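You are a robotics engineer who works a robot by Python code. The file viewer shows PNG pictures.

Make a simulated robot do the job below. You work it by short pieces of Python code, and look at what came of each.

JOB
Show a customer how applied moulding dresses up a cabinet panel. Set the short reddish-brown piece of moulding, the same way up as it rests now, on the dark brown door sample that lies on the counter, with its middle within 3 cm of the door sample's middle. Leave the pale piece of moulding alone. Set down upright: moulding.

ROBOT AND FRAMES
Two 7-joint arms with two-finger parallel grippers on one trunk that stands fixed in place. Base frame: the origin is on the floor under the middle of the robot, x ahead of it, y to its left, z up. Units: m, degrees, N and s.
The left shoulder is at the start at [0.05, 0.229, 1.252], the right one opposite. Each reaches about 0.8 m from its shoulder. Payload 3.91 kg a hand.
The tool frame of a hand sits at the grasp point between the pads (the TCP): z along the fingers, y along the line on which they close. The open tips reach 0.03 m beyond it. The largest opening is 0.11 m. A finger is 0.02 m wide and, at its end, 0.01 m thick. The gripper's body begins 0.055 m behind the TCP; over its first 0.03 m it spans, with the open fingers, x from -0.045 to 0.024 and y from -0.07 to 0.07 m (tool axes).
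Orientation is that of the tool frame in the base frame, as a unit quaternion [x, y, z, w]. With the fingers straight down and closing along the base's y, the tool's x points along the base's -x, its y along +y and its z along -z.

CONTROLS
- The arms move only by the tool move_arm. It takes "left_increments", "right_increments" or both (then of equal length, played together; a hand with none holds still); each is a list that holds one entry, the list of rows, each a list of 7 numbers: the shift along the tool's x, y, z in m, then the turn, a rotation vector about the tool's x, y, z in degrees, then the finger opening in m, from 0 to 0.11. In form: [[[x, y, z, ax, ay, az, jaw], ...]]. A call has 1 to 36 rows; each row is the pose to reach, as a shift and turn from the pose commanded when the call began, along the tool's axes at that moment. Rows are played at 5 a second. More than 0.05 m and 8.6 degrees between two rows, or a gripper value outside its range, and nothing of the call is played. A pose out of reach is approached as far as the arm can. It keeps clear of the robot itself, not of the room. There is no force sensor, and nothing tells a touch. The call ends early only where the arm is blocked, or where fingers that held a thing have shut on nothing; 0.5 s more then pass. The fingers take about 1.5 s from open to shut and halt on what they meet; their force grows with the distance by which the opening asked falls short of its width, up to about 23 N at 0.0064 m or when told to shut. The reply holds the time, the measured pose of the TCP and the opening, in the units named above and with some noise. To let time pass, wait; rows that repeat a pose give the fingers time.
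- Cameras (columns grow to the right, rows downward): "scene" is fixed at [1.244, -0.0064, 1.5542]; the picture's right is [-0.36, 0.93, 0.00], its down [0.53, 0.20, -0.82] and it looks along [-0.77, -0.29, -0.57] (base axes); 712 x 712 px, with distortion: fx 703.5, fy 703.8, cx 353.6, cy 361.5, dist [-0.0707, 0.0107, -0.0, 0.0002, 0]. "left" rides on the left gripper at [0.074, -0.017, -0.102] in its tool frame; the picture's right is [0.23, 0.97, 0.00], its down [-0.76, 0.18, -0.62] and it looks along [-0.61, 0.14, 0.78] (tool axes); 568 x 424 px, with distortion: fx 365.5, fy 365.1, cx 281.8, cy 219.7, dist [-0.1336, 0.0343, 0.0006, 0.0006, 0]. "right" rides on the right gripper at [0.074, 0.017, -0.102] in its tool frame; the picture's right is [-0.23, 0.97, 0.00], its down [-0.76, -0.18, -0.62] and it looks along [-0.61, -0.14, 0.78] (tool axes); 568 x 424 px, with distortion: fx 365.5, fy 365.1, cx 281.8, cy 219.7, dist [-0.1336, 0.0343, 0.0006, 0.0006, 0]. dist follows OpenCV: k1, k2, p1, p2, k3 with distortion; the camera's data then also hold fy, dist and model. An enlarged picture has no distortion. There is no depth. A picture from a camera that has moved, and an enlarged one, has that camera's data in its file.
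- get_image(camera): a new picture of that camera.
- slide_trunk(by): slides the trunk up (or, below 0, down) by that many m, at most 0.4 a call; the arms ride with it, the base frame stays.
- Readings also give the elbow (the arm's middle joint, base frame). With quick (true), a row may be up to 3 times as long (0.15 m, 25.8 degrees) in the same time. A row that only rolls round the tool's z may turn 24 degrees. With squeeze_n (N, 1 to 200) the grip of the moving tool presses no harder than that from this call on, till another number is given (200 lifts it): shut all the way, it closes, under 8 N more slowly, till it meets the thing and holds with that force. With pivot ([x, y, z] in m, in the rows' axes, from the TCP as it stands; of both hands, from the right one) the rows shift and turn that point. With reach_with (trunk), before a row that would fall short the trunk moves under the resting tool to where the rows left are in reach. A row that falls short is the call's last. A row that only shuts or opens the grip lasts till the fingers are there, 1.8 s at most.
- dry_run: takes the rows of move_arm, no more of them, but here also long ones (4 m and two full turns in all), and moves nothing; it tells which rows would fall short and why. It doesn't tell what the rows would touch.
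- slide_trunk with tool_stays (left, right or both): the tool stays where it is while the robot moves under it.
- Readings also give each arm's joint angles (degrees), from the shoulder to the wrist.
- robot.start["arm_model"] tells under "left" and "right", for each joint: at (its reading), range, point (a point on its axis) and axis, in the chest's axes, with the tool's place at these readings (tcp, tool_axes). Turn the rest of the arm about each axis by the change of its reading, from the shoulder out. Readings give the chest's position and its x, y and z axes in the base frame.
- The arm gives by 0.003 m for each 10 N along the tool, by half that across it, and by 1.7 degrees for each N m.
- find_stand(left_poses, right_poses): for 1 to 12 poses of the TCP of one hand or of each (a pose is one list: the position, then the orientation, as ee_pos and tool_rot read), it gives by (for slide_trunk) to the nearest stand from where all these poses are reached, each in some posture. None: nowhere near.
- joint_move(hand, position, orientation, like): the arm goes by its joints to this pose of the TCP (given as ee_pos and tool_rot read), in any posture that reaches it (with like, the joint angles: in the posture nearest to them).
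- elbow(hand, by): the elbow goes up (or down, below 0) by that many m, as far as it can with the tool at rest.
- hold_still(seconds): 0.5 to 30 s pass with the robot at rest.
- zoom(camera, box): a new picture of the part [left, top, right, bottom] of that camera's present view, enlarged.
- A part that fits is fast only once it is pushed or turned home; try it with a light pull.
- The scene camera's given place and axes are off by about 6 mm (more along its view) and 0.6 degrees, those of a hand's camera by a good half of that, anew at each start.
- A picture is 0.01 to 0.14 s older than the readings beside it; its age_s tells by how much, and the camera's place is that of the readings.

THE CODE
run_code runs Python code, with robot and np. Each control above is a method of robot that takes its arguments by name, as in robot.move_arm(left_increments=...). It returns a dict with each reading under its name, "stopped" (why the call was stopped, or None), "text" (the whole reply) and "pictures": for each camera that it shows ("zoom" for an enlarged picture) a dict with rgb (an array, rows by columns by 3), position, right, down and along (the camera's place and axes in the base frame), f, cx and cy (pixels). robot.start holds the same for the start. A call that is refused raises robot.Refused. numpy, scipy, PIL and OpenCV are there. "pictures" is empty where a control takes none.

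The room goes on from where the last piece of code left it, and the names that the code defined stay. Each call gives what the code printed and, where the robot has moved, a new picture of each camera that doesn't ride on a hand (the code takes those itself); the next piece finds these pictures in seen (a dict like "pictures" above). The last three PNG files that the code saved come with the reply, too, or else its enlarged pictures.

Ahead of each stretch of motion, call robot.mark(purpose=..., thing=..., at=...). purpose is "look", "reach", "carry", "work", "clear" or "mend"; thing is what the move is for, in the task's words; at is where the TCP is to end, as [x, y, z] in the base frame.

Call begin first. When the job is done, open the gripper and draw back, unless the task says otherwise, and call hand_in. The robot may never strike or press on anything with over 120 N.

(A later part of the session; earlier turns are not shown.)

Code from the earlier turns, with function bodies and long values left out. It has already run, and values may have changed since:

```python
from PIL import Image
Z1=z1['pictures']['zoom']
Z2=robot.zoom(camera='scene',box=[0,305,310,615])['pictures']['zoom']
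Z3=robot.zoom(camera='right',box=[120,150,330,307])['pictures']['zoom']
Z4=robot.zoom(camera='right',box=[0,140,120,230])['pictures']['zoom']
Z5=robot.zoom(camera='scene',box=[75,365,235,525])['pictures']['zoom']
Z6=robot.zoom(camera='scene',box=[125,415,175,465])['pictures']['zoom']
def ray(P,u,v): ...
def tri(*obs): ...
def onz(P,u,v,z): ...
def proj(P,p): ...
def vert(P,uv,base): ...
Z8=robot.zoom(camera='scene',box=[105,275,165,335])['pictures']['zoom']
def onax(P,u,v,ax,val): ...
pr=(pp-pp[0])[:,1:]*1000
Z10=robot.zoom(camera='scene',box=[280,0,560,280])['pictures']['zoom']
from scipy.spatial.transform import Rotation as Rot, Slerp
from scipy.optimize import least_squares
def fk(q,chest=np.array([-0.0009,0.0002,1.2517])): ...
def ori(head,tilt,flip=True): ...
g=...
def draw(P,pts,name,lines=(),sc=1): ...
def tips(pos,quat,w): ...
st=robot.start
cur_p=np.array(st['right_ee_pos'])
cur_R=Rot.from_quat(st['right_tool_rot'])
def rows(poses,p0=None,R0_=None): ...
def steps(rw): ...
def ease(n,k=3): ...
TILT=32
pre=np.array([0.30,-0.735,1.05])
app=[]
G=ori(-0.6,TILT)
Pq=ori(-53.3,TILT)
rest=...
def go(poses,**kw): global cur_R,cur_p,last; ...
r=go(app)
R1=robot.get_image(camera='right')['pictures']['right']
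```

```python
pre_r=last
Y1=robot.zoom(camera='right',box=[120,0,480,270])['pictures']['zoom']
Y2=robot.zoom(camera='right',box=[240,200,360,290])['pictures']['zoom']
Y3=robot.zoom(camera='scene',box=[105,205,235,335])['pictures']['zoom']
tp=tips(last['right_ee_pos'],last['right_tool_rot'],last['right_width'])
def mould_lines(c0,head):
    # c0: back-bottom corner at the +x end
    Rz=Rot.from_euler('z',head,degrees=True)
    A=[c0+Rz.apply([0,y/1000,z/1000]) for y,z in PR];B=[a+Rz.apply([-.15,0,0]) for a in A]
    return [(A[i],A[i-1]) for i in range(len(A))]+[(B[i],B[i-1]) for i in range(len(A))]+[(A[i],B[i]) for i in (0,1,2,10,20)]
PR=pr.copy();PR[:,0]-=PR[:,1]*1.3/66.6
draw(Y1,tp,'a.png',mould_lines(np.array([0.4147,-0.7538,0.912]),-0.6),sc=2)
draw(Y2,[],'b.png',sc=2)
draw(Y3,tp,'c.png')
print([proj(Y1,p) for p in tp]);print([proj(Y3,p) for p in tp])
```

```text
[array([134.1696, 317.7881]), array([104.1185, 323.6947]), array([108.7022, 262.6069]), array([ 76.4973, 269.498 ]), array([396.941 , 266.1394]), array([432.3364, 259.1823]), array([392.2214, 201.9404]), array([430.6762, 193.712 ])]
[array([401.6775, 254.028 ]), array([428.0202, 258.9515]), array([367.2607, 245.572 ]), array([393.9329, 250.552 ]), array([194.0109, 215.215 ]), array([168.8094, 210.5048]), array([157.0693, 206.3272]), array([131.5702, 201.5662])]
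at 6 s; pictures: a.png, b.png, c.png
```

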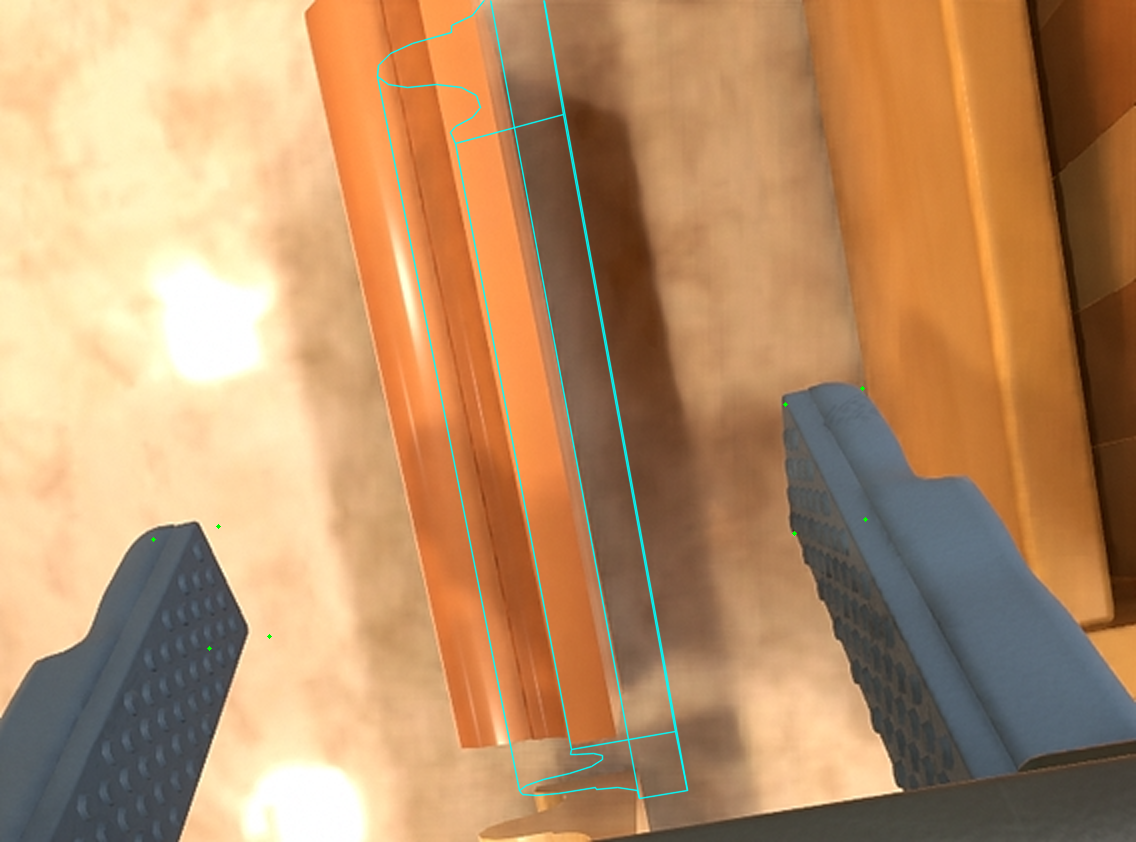

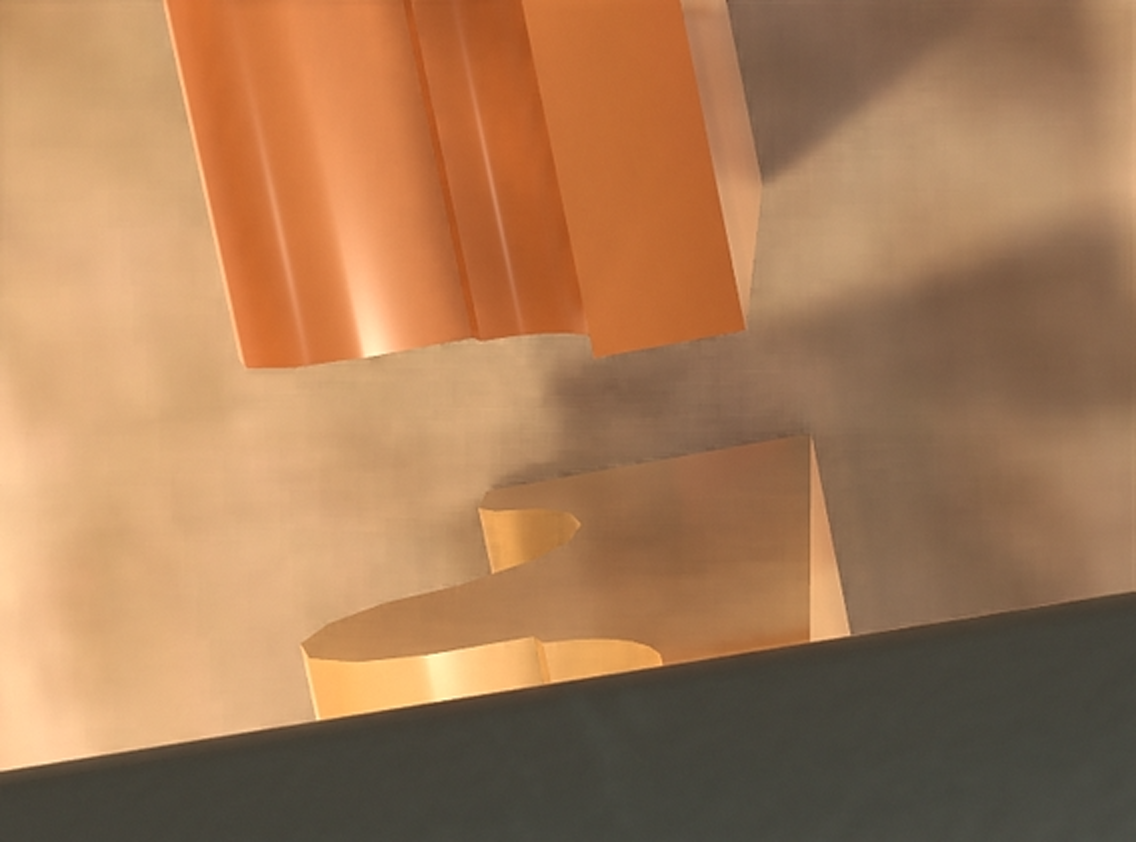

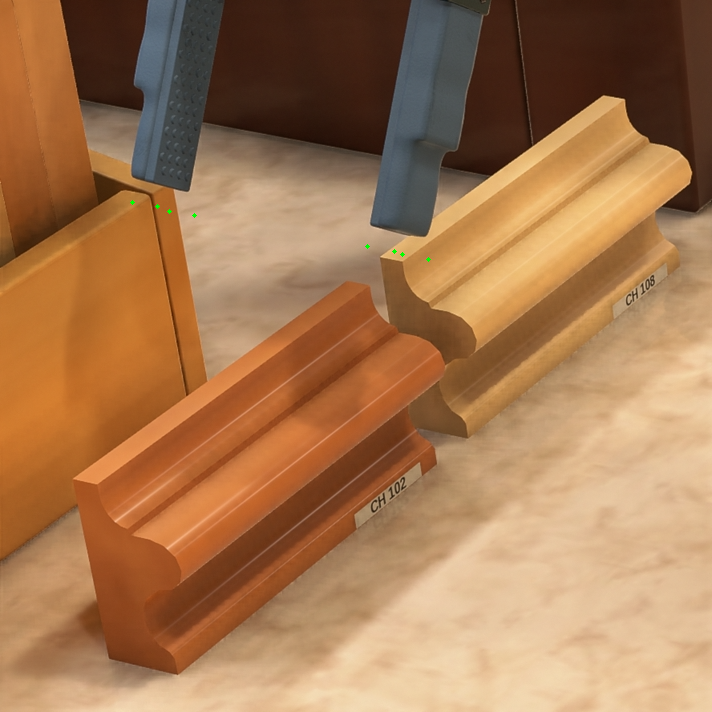

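```python
Y4=robot.zoom(camera='scene',box=[530,190,670,330])['pictures']['zoom']
tl=tips(last['left_ee_pos'],last['left_tool_rot'],last['left_width'])
draw(Y4,tl,'a.png',sc=1.5)
Y5=robot.zoom(camera='scene',box=[120,190,200,270])['pictures']['zoom']
draw(Y5,tp,'b.png',sc=1.5)
Image.fromarray(Z10['rgb'][400:520,130:400]).resize((1080,480),Image.BICUBIC).save('c.png')
```

```text
at 6 s; pictures: a.png, b.png, c.png
```

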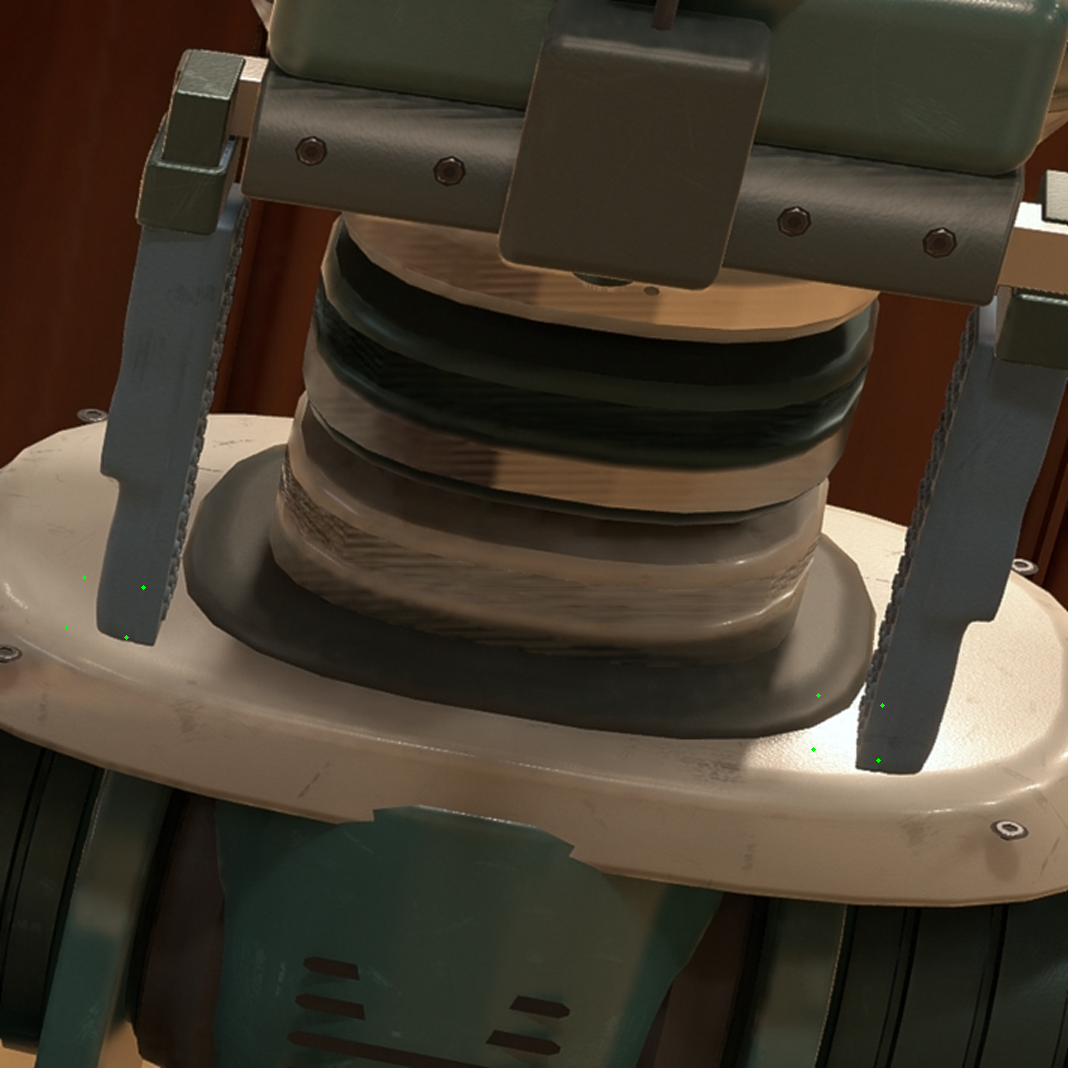

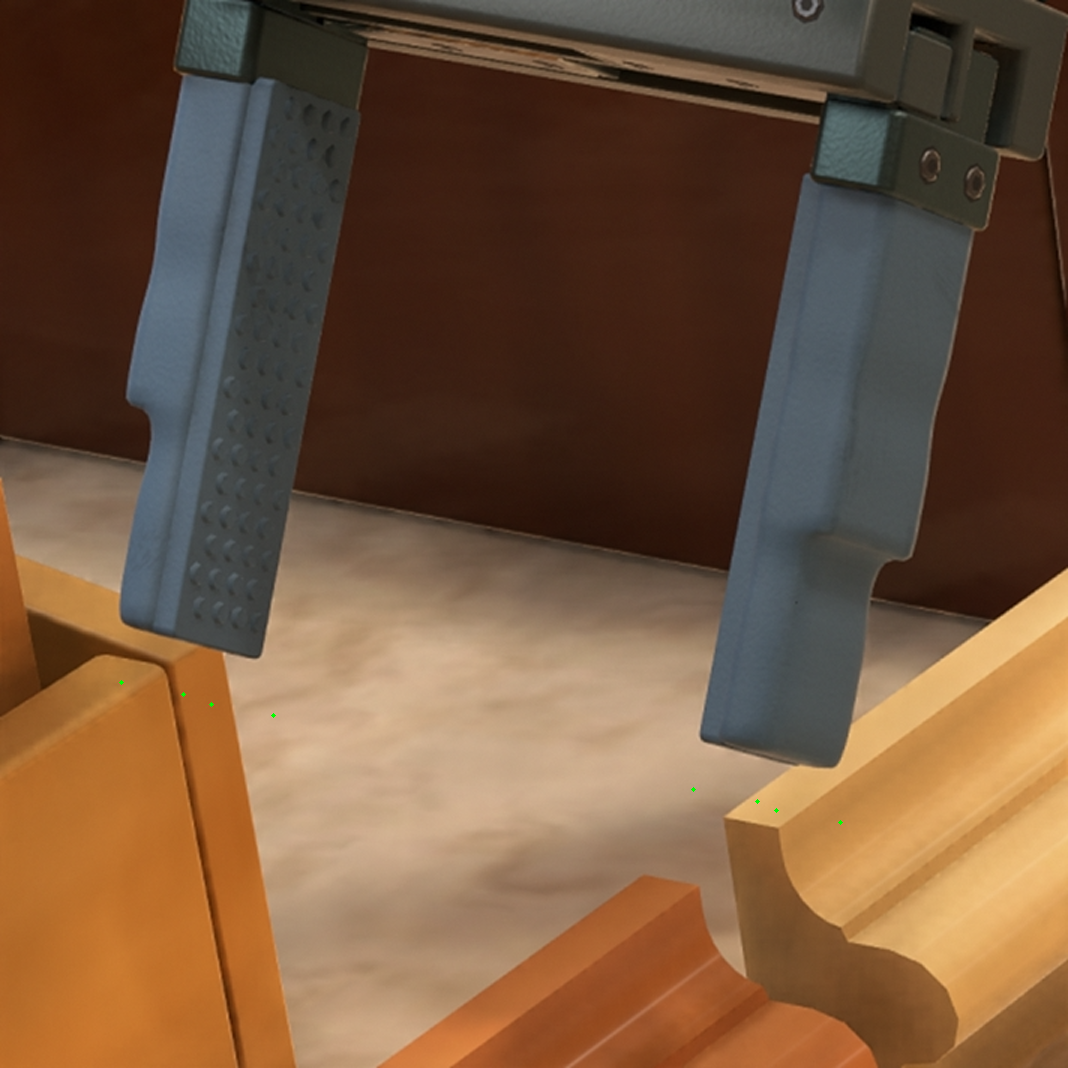

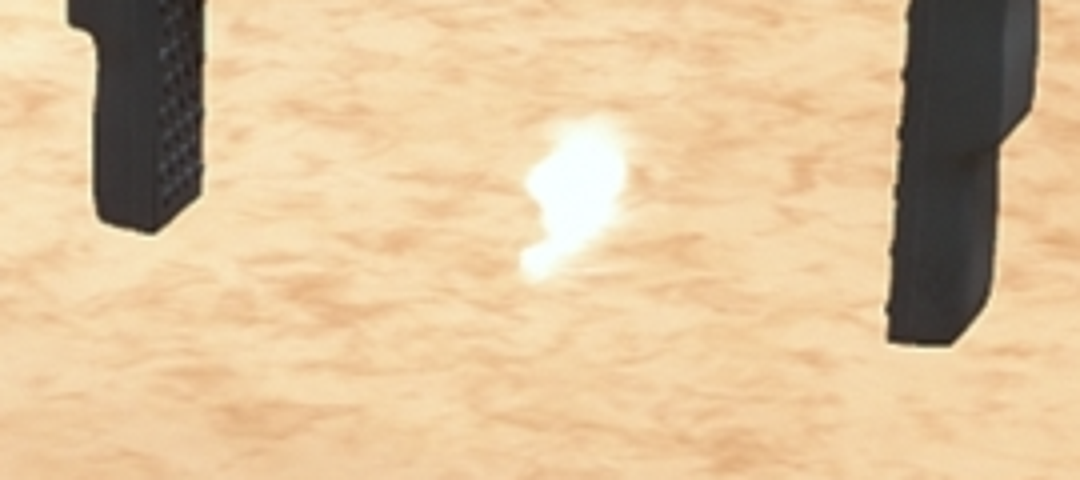

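```python
def un(u,v,sc,ox=0,oy=0): return ((u+.5)/sc-.5+ox,(v+.5)/sc-.5+oy)
names=dict(sx=(0,.005),sy=(0,.005),sz=(0,.009),sa=(0,.5),sb=(0,.5),sc=(0,.5),hx=(0,.003),hy=(0,.003),hz=(0,.004),ha=(0,.3),hb=(0,.3),hc=(0,.3),
 fw=(.001,.001),fz=(.03,.001),fx=(.01,.0005),
 mx=(.415,1),my=(-.745,1),zc=(.91,1),mh=(0,30),L=(.15,.1),H=(.066,.1),W=(.026,.1),T=(.009,.1),N=(.035,.1),
 px=(.245,1),py=(-.745,1),
 dx=(.675,1),dy=(-.52,1),dh=(-53,30),dl=(.172,.1),dw=(.142,.1),de=(.016,.02),pl=(.084,.1),pw=(.053,.1),ph=(.018,.02),pinh=(.006,.01),pinx=(0,.005),piny=(0,.005))
keys=list(names)
def fix(P,g):
    k='s' if abs(P['position'][0]-1.244)<1e-3 else 'h'
    M=np.array([P['right'],P['down'],P['along']]).T
    Q=dict(P);Q['position']=P['position']+M@np.array([g[k+'x'],g[k+'y'],g[k+'z']])
    M2=M@Rot.from_rotvec([g[k+'a'],g[k+'b'],g[k+'c']],degrees=True).as_matrix()
    Q['right'],Q['down'],Q['along']=M2.T;return Q
def F(r,h,s,x): return lambda g: np.array(r[h+'_ee_pos'])+Rot.from_quat(r[h+'_tool_rot']).apply([x*g['fx'],s*(r[h+'_width']/2+g['fw']),g['fz']])
def Mo(f): return lambda g: np.array([g['mx'],g['my'],g['zc']])+Rot.from_euler('z',g['mh'],degrees=True).apply(f(g))
def Pa(f): return lambda g: np.array([g['px'],g['py'],g['zc']])+Rot.from_euler('z',g['mh'],degrees=True).apply(f(g))
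def Do(f): return lambda g: np.array([g['dx'],g['dy'],g['zc']])+Rot.from_euler('z',g['dh'],degrees=True).apply(f(g))
bbn=Mo(lambda g:[0,0,0]);fbn=Mo(lambda g:[0,g['W'],0]);fbf=Mo(lambda g:[-g['L'],g['W'],0]);bbf=Mo(lambda g:[-g['L'],0,0])
tbn=Mo(lambda g:[0,0,g['H']]);tfn=Mo(lambda g:[0,g['T'],g['H']]);tbf=Mo(lambda g:[-g['L'],0,g['H']]);tff=Mo(lambda g:[-g['L'],g['T'],g['H']])
OBS=[(Y4,un(154,645,1.5),F(pre_r,'left',-1,-1),.6),(Y4,un(856,769,1.5),F(pre_r,'left',1,-1),.6),
(Z10,un(155,235,4,130,400),F(st,'right',-1,-1),.6),(Z10,un(202,196,4,130,400),F(st,'right',-1,1),.6),(Z10,un(888,343,4,130,400),F(st,'right',1,-1),.6),
(Y5,un(172,638,1.5),F(pre_r,'right',1,1),.6),(Y5,un(261,659,1.5),F(pre_r,'right',1,-1),.6),(Y5,un(700,740,1.5),F(pre_r,'right',-1,1),.6),
(Y1,un(196,521,2),F(pre_r,'right',-1,1),.5),(Y1,un(248,629,2),F(pre_r,'right',-1,-1),.5),(Y1,un(783,396,2),F(pre_r,'right',1,1),.5),
(Z8,(228,599),bbn,.4),(Z8,(150,210),tbn,.4),(Z8,(203,222),tfn,.4),(Z8,(377,634),fbn,.4),(Z1,(405,431),fbf,.5),
(Y5,un(645,875,1.5),tbf,.4),(Y5,un(698,886,1.5),tff,.4),
(Y5,un(724,818,1.5),Pa(lambda g:[0,0,g['H']]),1),(Z1,(435,406),Pa(lambda g:[0,g['W'],0]),.7),
(Y2,un(746,329,2),tbf,.4),(Y2,un(595,357,2),tff,.4),(Y2,un(763,184,2),bbf,.4),(Y2,un(811,434,2),Pa(lambda g:[0,0,0]),.5),(Y2,un(487,491,2),Pa(lambda g:[0,g['W'],0]),.7),
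(Y2,un(246,366,2),Mo(lambda g:[-g['L'],g['N'],.041]),.4),(Y1,un(305,15,2),Mo(lambda g:[0,g['N'],.041]),.6),(Z4,(157,245),fbn,1),
(Z2,(588,136),Do(lambda g:[-g['dl'],-g['dw'],g['de']]),2),(Z3,(217,101),Do(lambda g:[-g['dl'],-g['dw'],g['de']]),2),(Z3,(221,76),Do(lambda g:[-g['dl'],-g['dw'],0]),1),
(Z2,(27,570),Do(lambda g:[g['dl'],g['dw'],0]),1),(Z2,(685,434),Do(lambda g:[-g['dl'],g['dw'],0]),1),
(Z2,(19,551),Do(lambda g:[g['dl'],g['dw'],g['de']]),2),(Z2,(684,413),Do(lambda g:[-g['dl'],g['dw'],g['de']]),2),(Z2,(68,217),Do(lambda g:[g['dl'],-g['dw'],g['de']]),2),
(Z5,(57,283),Do(lambda g:[g['pl'],-g['pw'],g['ph']]),.5),(Z5,(590,193),Do(lambda g:[-g['pl'],-g['pw'],g['ph']]),.5),(Z5,(632,403),Do(lambda g:[-g['pl'],g['pw'],g['ph']]),.5),(Z5,(52,509),Do(lambda g:[g['pl'],g['pw'],g['ph']]),.5),
(Z3,(270,266),Do(lambda g:[-g['pl'],-g['pw'],g['ph']]),1),
(Z6,(355,389),Do(lambda g:[g['pinx'],g['piny'],g['ph']]),.5),(Z6,(348,340),Do(lambda g:[g['pinx'],g['piny'],g['ph']+g['pinh']]),.4)]
def res(x):
    g=dict(zip(keys,x));out=[]
    for P,uv,f,s in OBS:
        Q=fix(P,g);p=f(g);d=(p-Q['position'])@Q['along']
        out+=list((proj(Q,p)-uv)/Q['f']*d*1000/s)
    return np.array(out+[(g[k]-names[k][0])/names[k][1] for k in keys])
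def solve():
    global g,keys
    keys=list(names)
    so=least_squares(res,[names[k][0] for k in keys],x_scale=[min(names[k][1],.01) if names[k][1]<=1 and k[1:] not in 'abc' else .5 for k in keys])
    g=dict(zip(keys,so.x));sd=np.sqrt(np.diag(np.linalg.inv(so.jac.T@so.jac)))
    print(' '.join(f'{k}={g[k]:.4f}±{s:.4f}' for k,s in zip(keys,sd)));print(so.fun[:2*len(OBS)].round(1))
solve()
```

```text
sx=-0.0043±0.0025 sy=0.0011±0.0021 sz=0.0099±0.0016 sa=0.0504±0.1154 sb=0.1990±0.1248 sc=-0.7633±0.0769 hx=0.0012±0.0005 hy=0.0004±0.0008 hz=0.0024±0.0011 ha=-0.1895±0.1340 hb=0.1845±0.1143 hc=-0.0365±0.1584 fw=0.0009±0.0002 fz=0.0297±0.0009 fx=0.0097±0.0003 mx=0.4256±0.0006 my=-0.7424±0.0005 zc=0.9136±0.0009 mh=0.1311±0.2224 L=0.1498±0.0005 H=0.0647±0.0004 W=0.0258±0.0004 T=0.0090±0.0003 N=0.0341±0.0005 px=0.2558±0.0007 py=-0.7428±0.0005 dx=0.6751±0.0008 dy=-0.5143±0.0011 dh=-52.0145±0.1885 dl=0.1688±0.0006 dw=0.1397±0.0007 de=0.0160±0.0013 pl=0.0824±0.0003 pw=0.0522±0.0004 ph=0.0130±0.0007 pinh=0.0061±0.0008 pinx=0.0002±0.0004 piny=0.0000±0.0009
[-0.5 -0.2  0.2 -0.1  0.3  0.1  0.6 -0.6 -0.3  0.2  0.6 -0.   0.2  0.3
 -0.1  0.6 -0.1 -0.1 -0.2  0.2  0.5 -0.3  0.2 -0.2 -0.1  0.5 -0.2  0.4
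 -0.3 -0.2  0.5 -0.4 -0.5 -0.3  0.2 -0.3 -0.1 -0.3 -0.2  0.4  0.1  0.2
  0.1  0.2 -0.5 -0.1 -0.1  0.1 -0.   0.2  0.1 -0.7 -0.2  0.8  0.  -0.1
  1.2 -0.5 -0.4 -2.2  0.  -0.7  0.6 -0.6 -0.8 -0.1  0.1 -0.9 -0.4  0.
 -0.4 -0.2 -0.2 -0.1 -0.5  0.1  0.4 -0.2 -0.   0.9  0.7  1.6  0.3 -0.1
 -0.3  0.1]
at 6 s; pictures: none, as the robot has not moved
```

```python
def line(p1,R1_,w0,w1,n,k=2):
    sl=Slerp([0,1],Rot.concatenate([cur_R,R1_]))
    return [(cur_p+(np.array(p1)-cur_p)*s,sl(min(1,s)),w0+(w1-w0)*s) for s in ease(n,k)]
gp=np.array([0.339,-0.7257,0.966]);G=ori(0.1,TILT)
robot.mark(purpose='reach',thing='reddish-brown piece of moulding',at=[float(x) for x in gp])
r=go(line(gp,G,0.08,0.06,7))
R2=robot.get_image(camera='right')['pictures']['right']
PR=PR*[34.1/35.4,64.7/66.6]
draw(fix(R2,g),tips(last['right_ee_pos'],last['right_tool_rot'],last['right_width']),'a.png',mould_lines(np.array([g['mx'],g['my'],g['zc']]),g['mh']),sc=2)
Y6=robot.zoom(camera='scene',box=[90,190,240,340])['pictures']['zoom']
draw(fix(Y6,g),tips(last['right_ee_pos'],last['right_tool_rot'],last['right_width']),'b.png')
```

```text
clock: 7.6
left_ee_pos: [0.4166, -0.0055, 1.1786]
left_tool_rot: [0.0, 1.0, 0.0, -0.001]
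left_width: 0.1101
left_joint angles: [107.2, 14.0, -89.5, 92.6, 106.9, -93.8, 79.3]
left_elbow: [0.3437, 0.2866, 1.3435]
right_ee_pos: [0.3399, -0.7258, 0.9659]
right_tool_rot: [0.962, 0.001, 0.273, -0.001]
right_width: 0.0596
right_joint angles: [41.4, 95.5, -77.3, 60.5, -35.3, 41.3, -60.7]
right_elbow: [0.0464, -0.5401, 1.2635]
right joints allow a turn about the tool's z of: [240.0, -110.0]
trunk travel left (down, up): [-0.472, 0.031]
chest position: [-0.0009, 0.0002, 1.2517]
chest axes: [[1.0, 0.0, 0.0], [0.0, 1.0, 0.0], [0.0, 0.0, 1.0]]
err [ 0.0009 -0.0001 -0.0001] [0.0783 0.3139 0.0417]
at 8 s; pictures: scene, a.png, b.png
```

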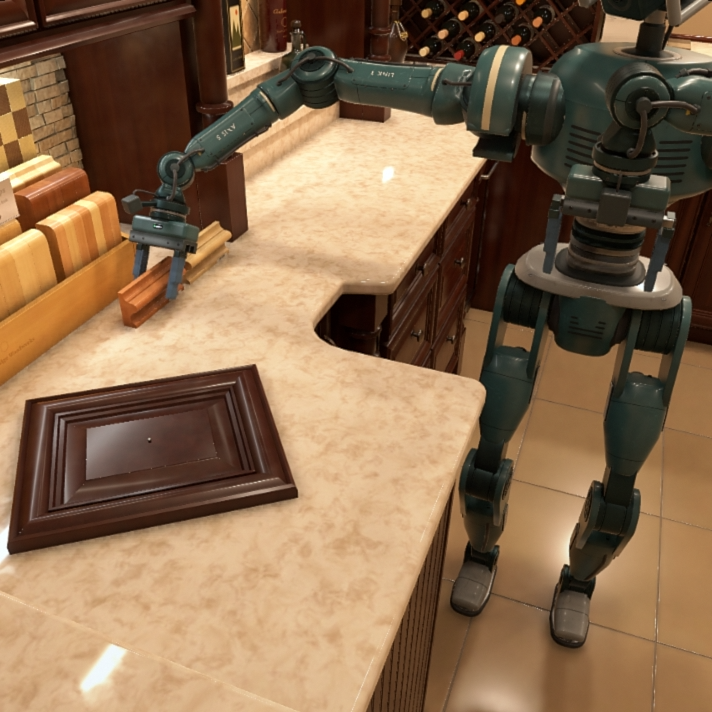

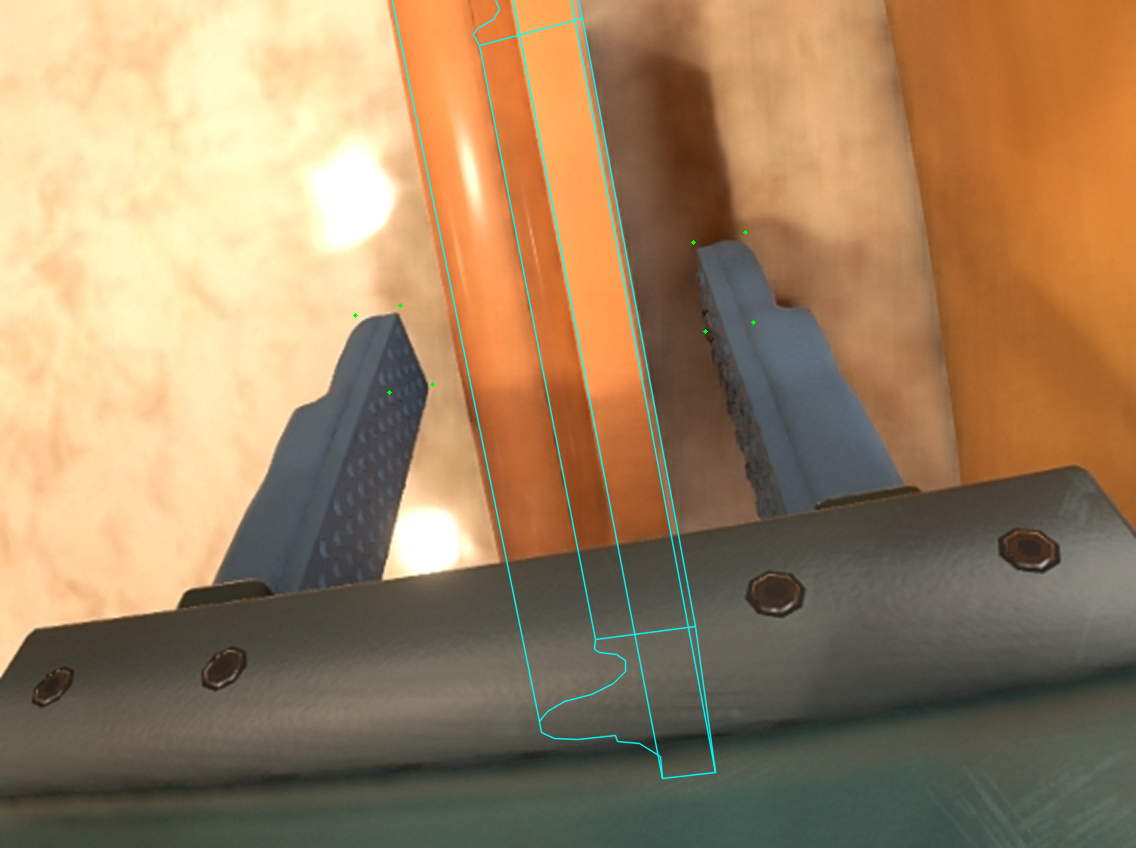

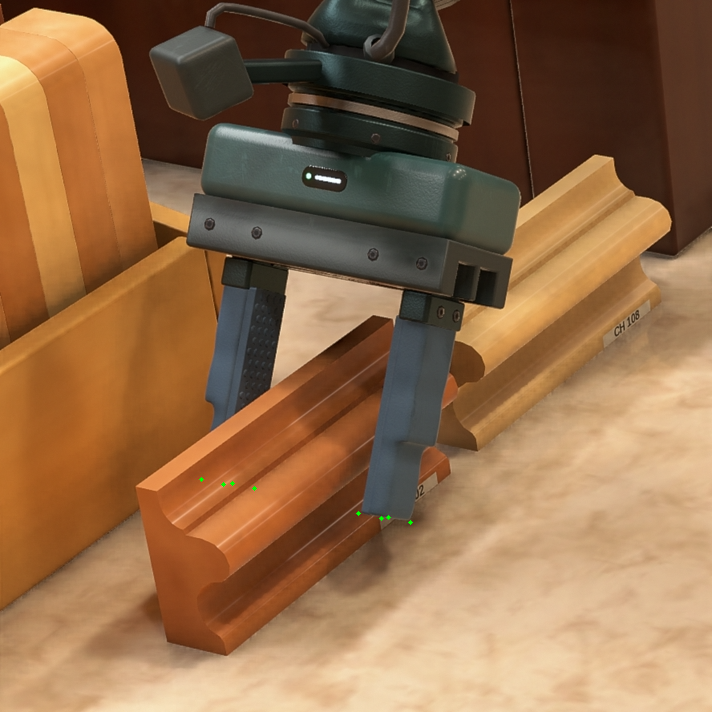

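```python
r=go([(cur_p,cur_R,0.024)])
grip_r=last
R3=robot.get_image(camera='right')['pictures']['right']
draw(fix(R3,g),[],'a.png',mould_lines(np.array([g['mx'],g['my'],g['zc']]),g['mh']),sc=2)
Y7=robot.zoom(camera='scene',box=[105,205,235,335])['pictures']['zoom']
draw(fix(Y7,g),[f(g) for f in (bbn,fbn,fbf,tbn,tfn,tbf,tff)],'b.png',sc=1.5)
```

```text
clock: 8.3
left_ee_pos: [0.4166, -0.0055, 1.1786]
left_tool_rot: [0.0, 1.0, 0.0, -0.001]
left_width: 0.1101
left_joint angles: [107.2, 14.0, -89.5, 92.6, 106.9, -93.8, 79.3]
left_elbow: [0.3437, 0.2866, 1.3435]
right_ee_pos: [0.3399, -0.7258, 0.9658]
right_tool_rot: [0.962, 0.001, 0.273, -0.001]
right_width: 0.0347
right_joint angles: [41.4, 95.5, -77.3, 60.6, -35.3, 41.2, -60.7]
right_elbow: [0.0464, -0.5401, 1.2635]
right joints allow a turn about the tool's z of: [240.0, -110.0]
trunk travel left (down, up): [-0.472, 0.031]
chest position: [-0.0009, 0.0002, 1.2517]
chest axes: [[1.0, 0.0, 0.0], [0.0, 1.0, 0.0], [0.0, 0.0, 1.0]]
err [ 0.0009 -0.0001 -0.0002] [0.0783 0.3139 0.0417]
at 8 s; pictures: scene, a.png, b.png
```

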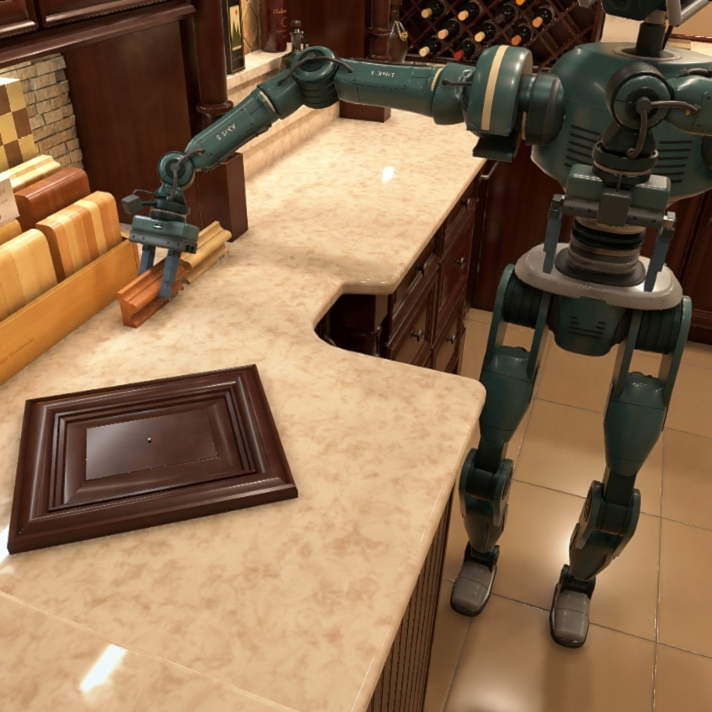

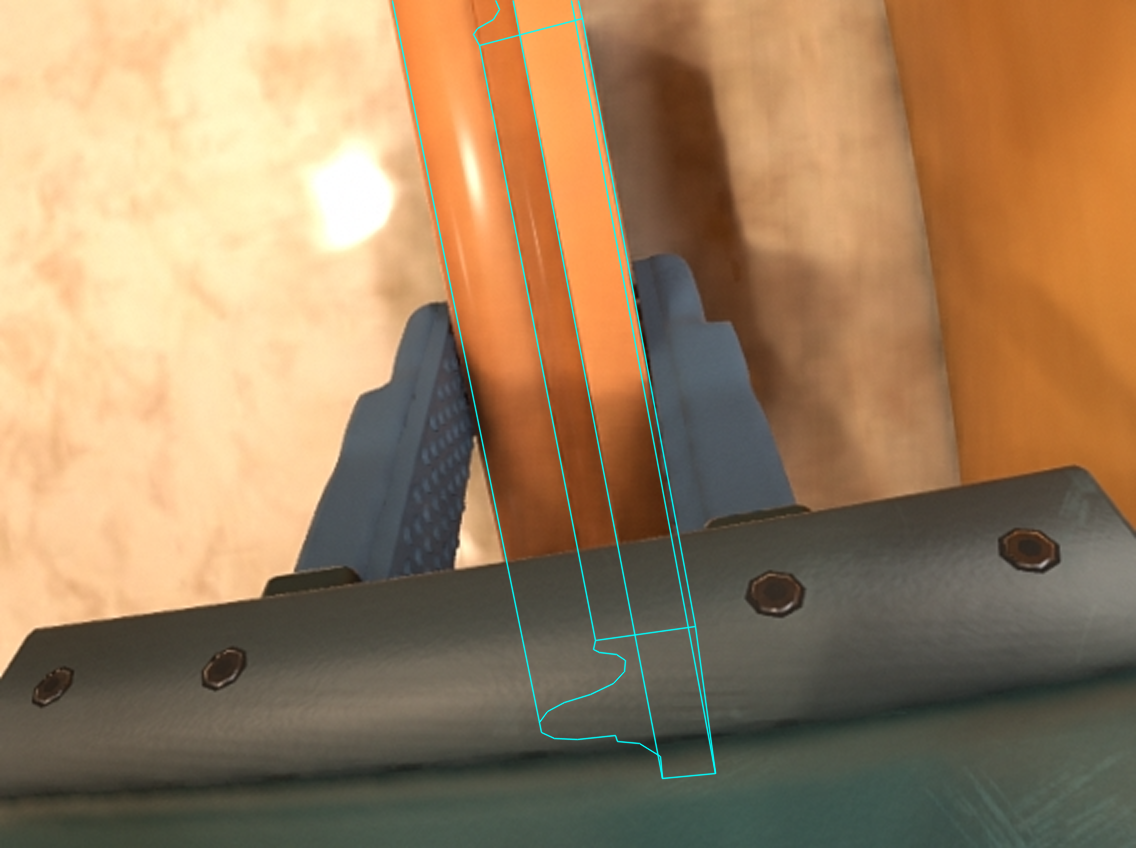

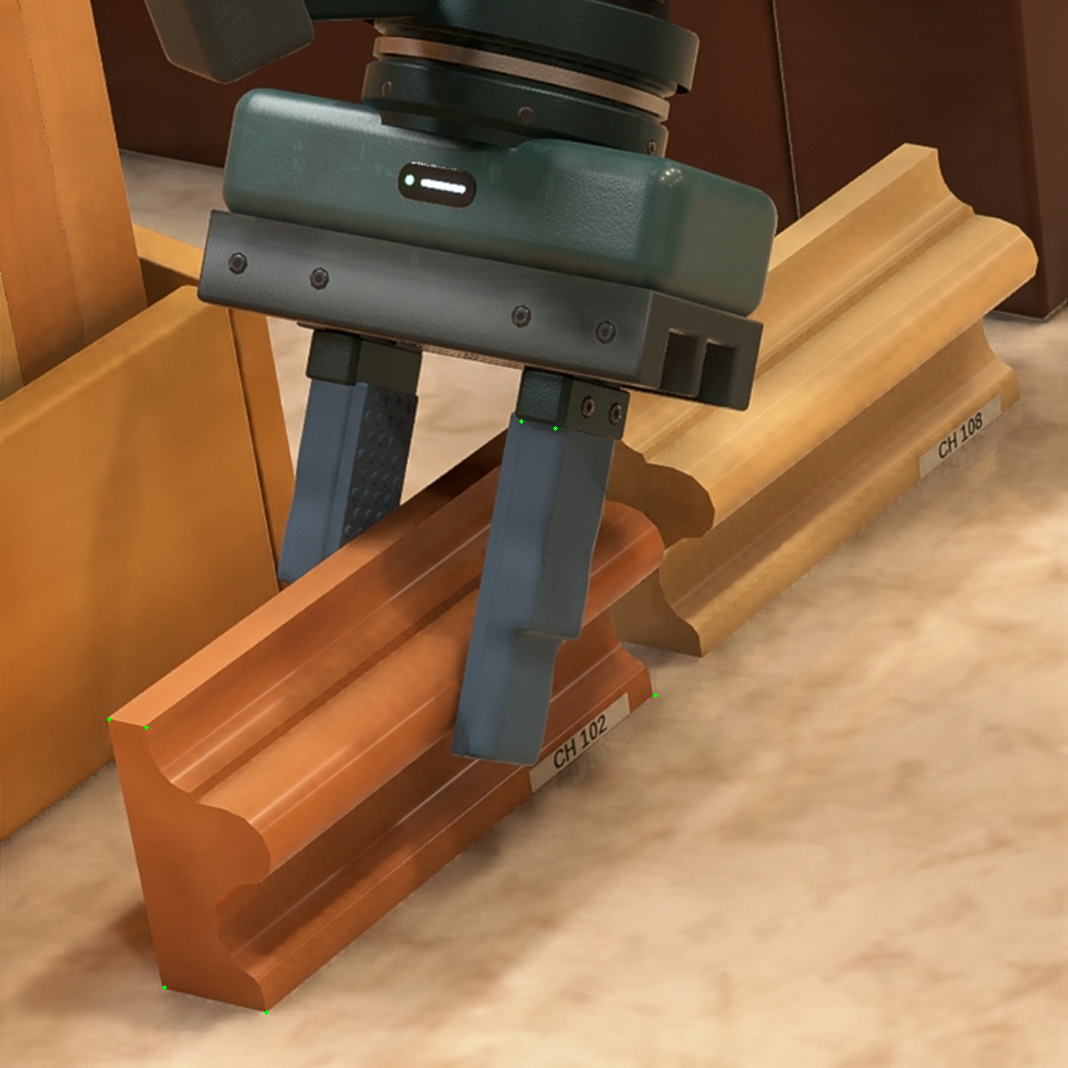

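```python
Rg=Rot.from_quat(grip_r['right_tool_rot']);pg=np.array(grip_r['right_ee_pos'])
mid0=Mo(lambda g:[-g['L']/2,0.0173,0])(g)
Rd=Rot.from_euler('z',g['dh'],degrees=True)
mid1=Do(lambda g:[0,-0.016,g['ph']])(g)
dR=Rot.from_euler('z',g['dh']-g['mh'],degrees=True)
place=mid1+dR.apply(gp-mid0);Pq=dR*G
above=place+[0,0,0.022]
print(mid0,mid1,place)
def bez(P,n,k=3):
    t=np.linspace(0,1,400)[:,None];P=[np.array(p) for p in P]
    c=(1-t)**3*P[0]+3*(1-t)**2*t*P[1]+3*(1-t)*t**2*P[2]+t**3*P[3]
    L=np.r_[0,np.cumsum(np.linalg.norm(np.diff(c,axis=0),axis=1))];L/=L[-1]
    ss=ease(n,k);return ss,np.array([np.interp(ss,L,c[:,i]) for i in range(3)]).T
ss,pts=bez([gp,gp+[0.005,0,0.12],above+[-0.07,-0.04,0.06],above],20,5)
sm=lambda x:(lambda u:u*u*(3-2*u))(np.clip(x,0,1))
carry=[(p,Rot.from_euler('z',(g['dh']-g['mh'])*sm((s-.1)/.85),degrees=True)*G,0.024) for s,p in zip(ss,pts)]
print(pts,steps(rows(carry)))
d=robot.dry_run(right_increments=[rows(carry+[(place,Pq,.024)])]);print(d['text'])
if d['text'].startswith('every row'):
    robot.mark(purpose='carry',thing='reddish-brown piece of moulding',at=[float(x) for x in above])
    r=go(carry)
    def held(p,r=None):
        r=r or last
        return np.array(r['right_ee_pos'])+(Rot.from_quat(r['right_tool_rot'])*Rg.inv()).apply(p-pg)
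    ML=mould_lines(np.array([g['mx'],g['my'],g['zc']]),g['mh'])
    dpts=[Do(lambda g:[a*g['pl'],b*g['pw'],g['ph']])(g) for a in(-1,1) for b in(-1,1)]+[Do(lambda g:[0,0,g['ph']+g['pinh']])(g)]
    R4=robot.get_image(camera='right')['pictures']['right']
    draw(fix(R4,g),dpts,'a.png',[(held(a),held(b)) for a,b in ML],sc=2)
    Y8=robot.zoom(camera='scene',box=[60,330,230,500])['pictures']['zoom']
    draw(fix(Y8,g),[held(f(g)) for f in (bbn,fbn,fbf,tbn,tfn,tbf,tff)]+dpts,'b.png',sc=1.5)
```

```text
[ 0.3506 -0.7253  0.9136] [ 0.6625 -0.5242  0.9266] [ 0.655  -0.5152  0.979 ]
[[ 0.3393 -0.7256  0.9707]
 [ 0.3408 -0.7249  0.9801]
 [ 0.3451 -0.7222  0.9934]
 [ 0.3543 -0.7162  1.0088]
 [ 0.3697 -0.7059  1.0235]
 [ 0.391  -0.6914  1.0356]
 [ 0.4136 -0.6759  1.0434]
 [ 0.4368 -0.66    1.0482]
 [ 0.4602 -0.644   1.0505]
 [ 0.4837 -0.6279  1.051 ]
 [ 0.5072 -0.6119  1.0499]
 [ 0.5307 -0.596   1.0473]
 [ 0.5541 -0.5802  1.0432]
 [ 0.5773 -0.5647  1.0376]
 [ 0.6003 -0.5495  1.0304]
 [ 0.6192 -0.5373  1.0228]
 [ 0.634  -0.5279  1.0154]
 [ 0.6448 -0.5213  1.0088]
 [ 0.6517 -0.5172  1.0038]
 [ 0.655  -0.5152  1.001 ]] (np.float64(0.028494291049419668), np.float64(6.1198409616143055))
every row is in reach
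clock: 13.0
left_ee_pos: [0.4165, -0.0054, 1.1785]
left_tool_rot: [0.0, 1.0, 0.0, -0.001]
left_width: 0.1101
left_joint angles: [107.1, 14.0, -89.5, 92.6, 106.9, -93.8, 79.3]
left_elbow: [0.3437, 0.2866, 1.3435]
right_ee_pos: [0.6502, -0.517, 1.007]
right_tool_rot: [0.864, -0.422, 0.248, 0.122]
right_width: 0.0247
right_joint angles: [68.3, 38.6, -54.3, 42.2, -142.7, 71.3, 54.0]
right_elbow: [0.2883, -0.4092, 1.1691]
right joints allow a turn about the tool's z of: [120.0, -230.0]
trunk travel left (down, up): [-0.472, 0.031]
chest position: [-0.001, 0.0003, 1.2519]
chest axes: [[1.0, 0.0, 0.0001], [0.0, 1.0, -0.0001], [-0.0001, 0.0001, 1.0]]
stopped in row 19 (right hand): the held thing left the tool; the commanded pose is now the measured one
err [-0.0048 -0.0018  0.006 ] [-0.1105  0.0231 -0.0432]
at 13 s; pictures: scene, a.png, b.png
```

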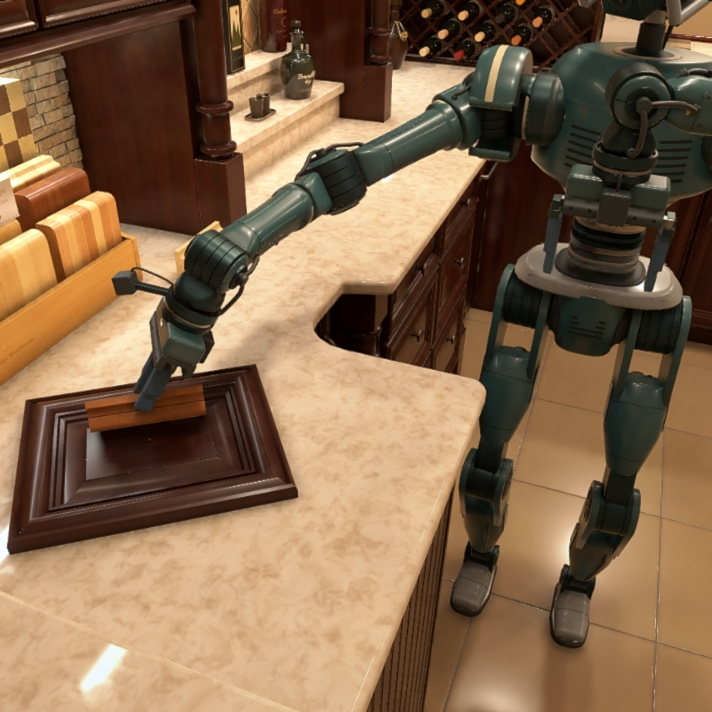

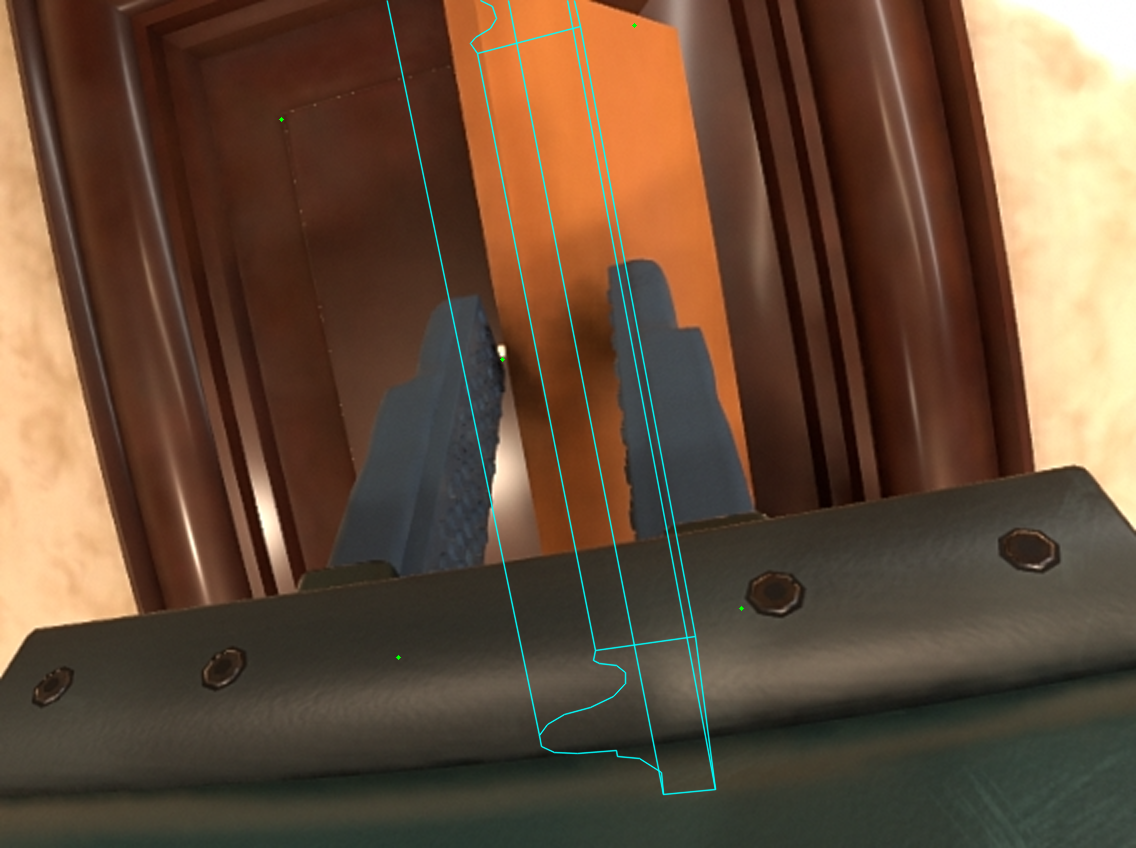

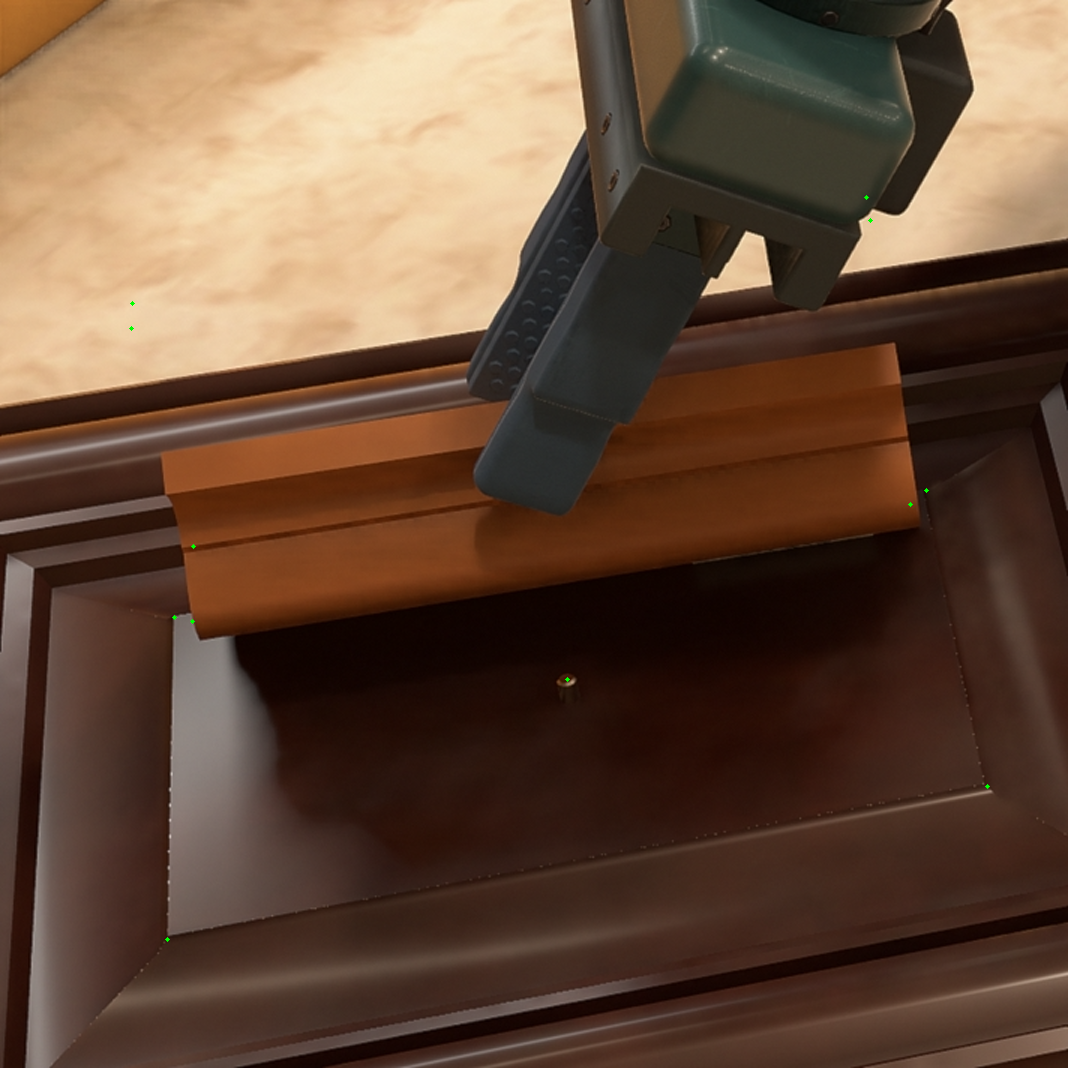

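```python
drop_r=last
rr=robot.get_image(camera='right');print(rr['text'])
R5=rr['pictures']['right']
draw(fix(R5,g),[],'a.png',sc=2)
Y9=robot.zoom(camera='scene',box=[75,340,215,480])['pictures']['zoom']
im=Y9['rgb'].astype(float)/255
Image.fromarray((im**0.6*255).astype(np.uint8)).resize((1068,1068),Image.BICUBIC).save('b.png')
L1=robot.get_image(camera='left')['pictures']['left']
Image.fromarray(L1['rgb']).save('c.png')
```

```text
taken
at 13 s; pictures: a.png, b.png, c.png
```

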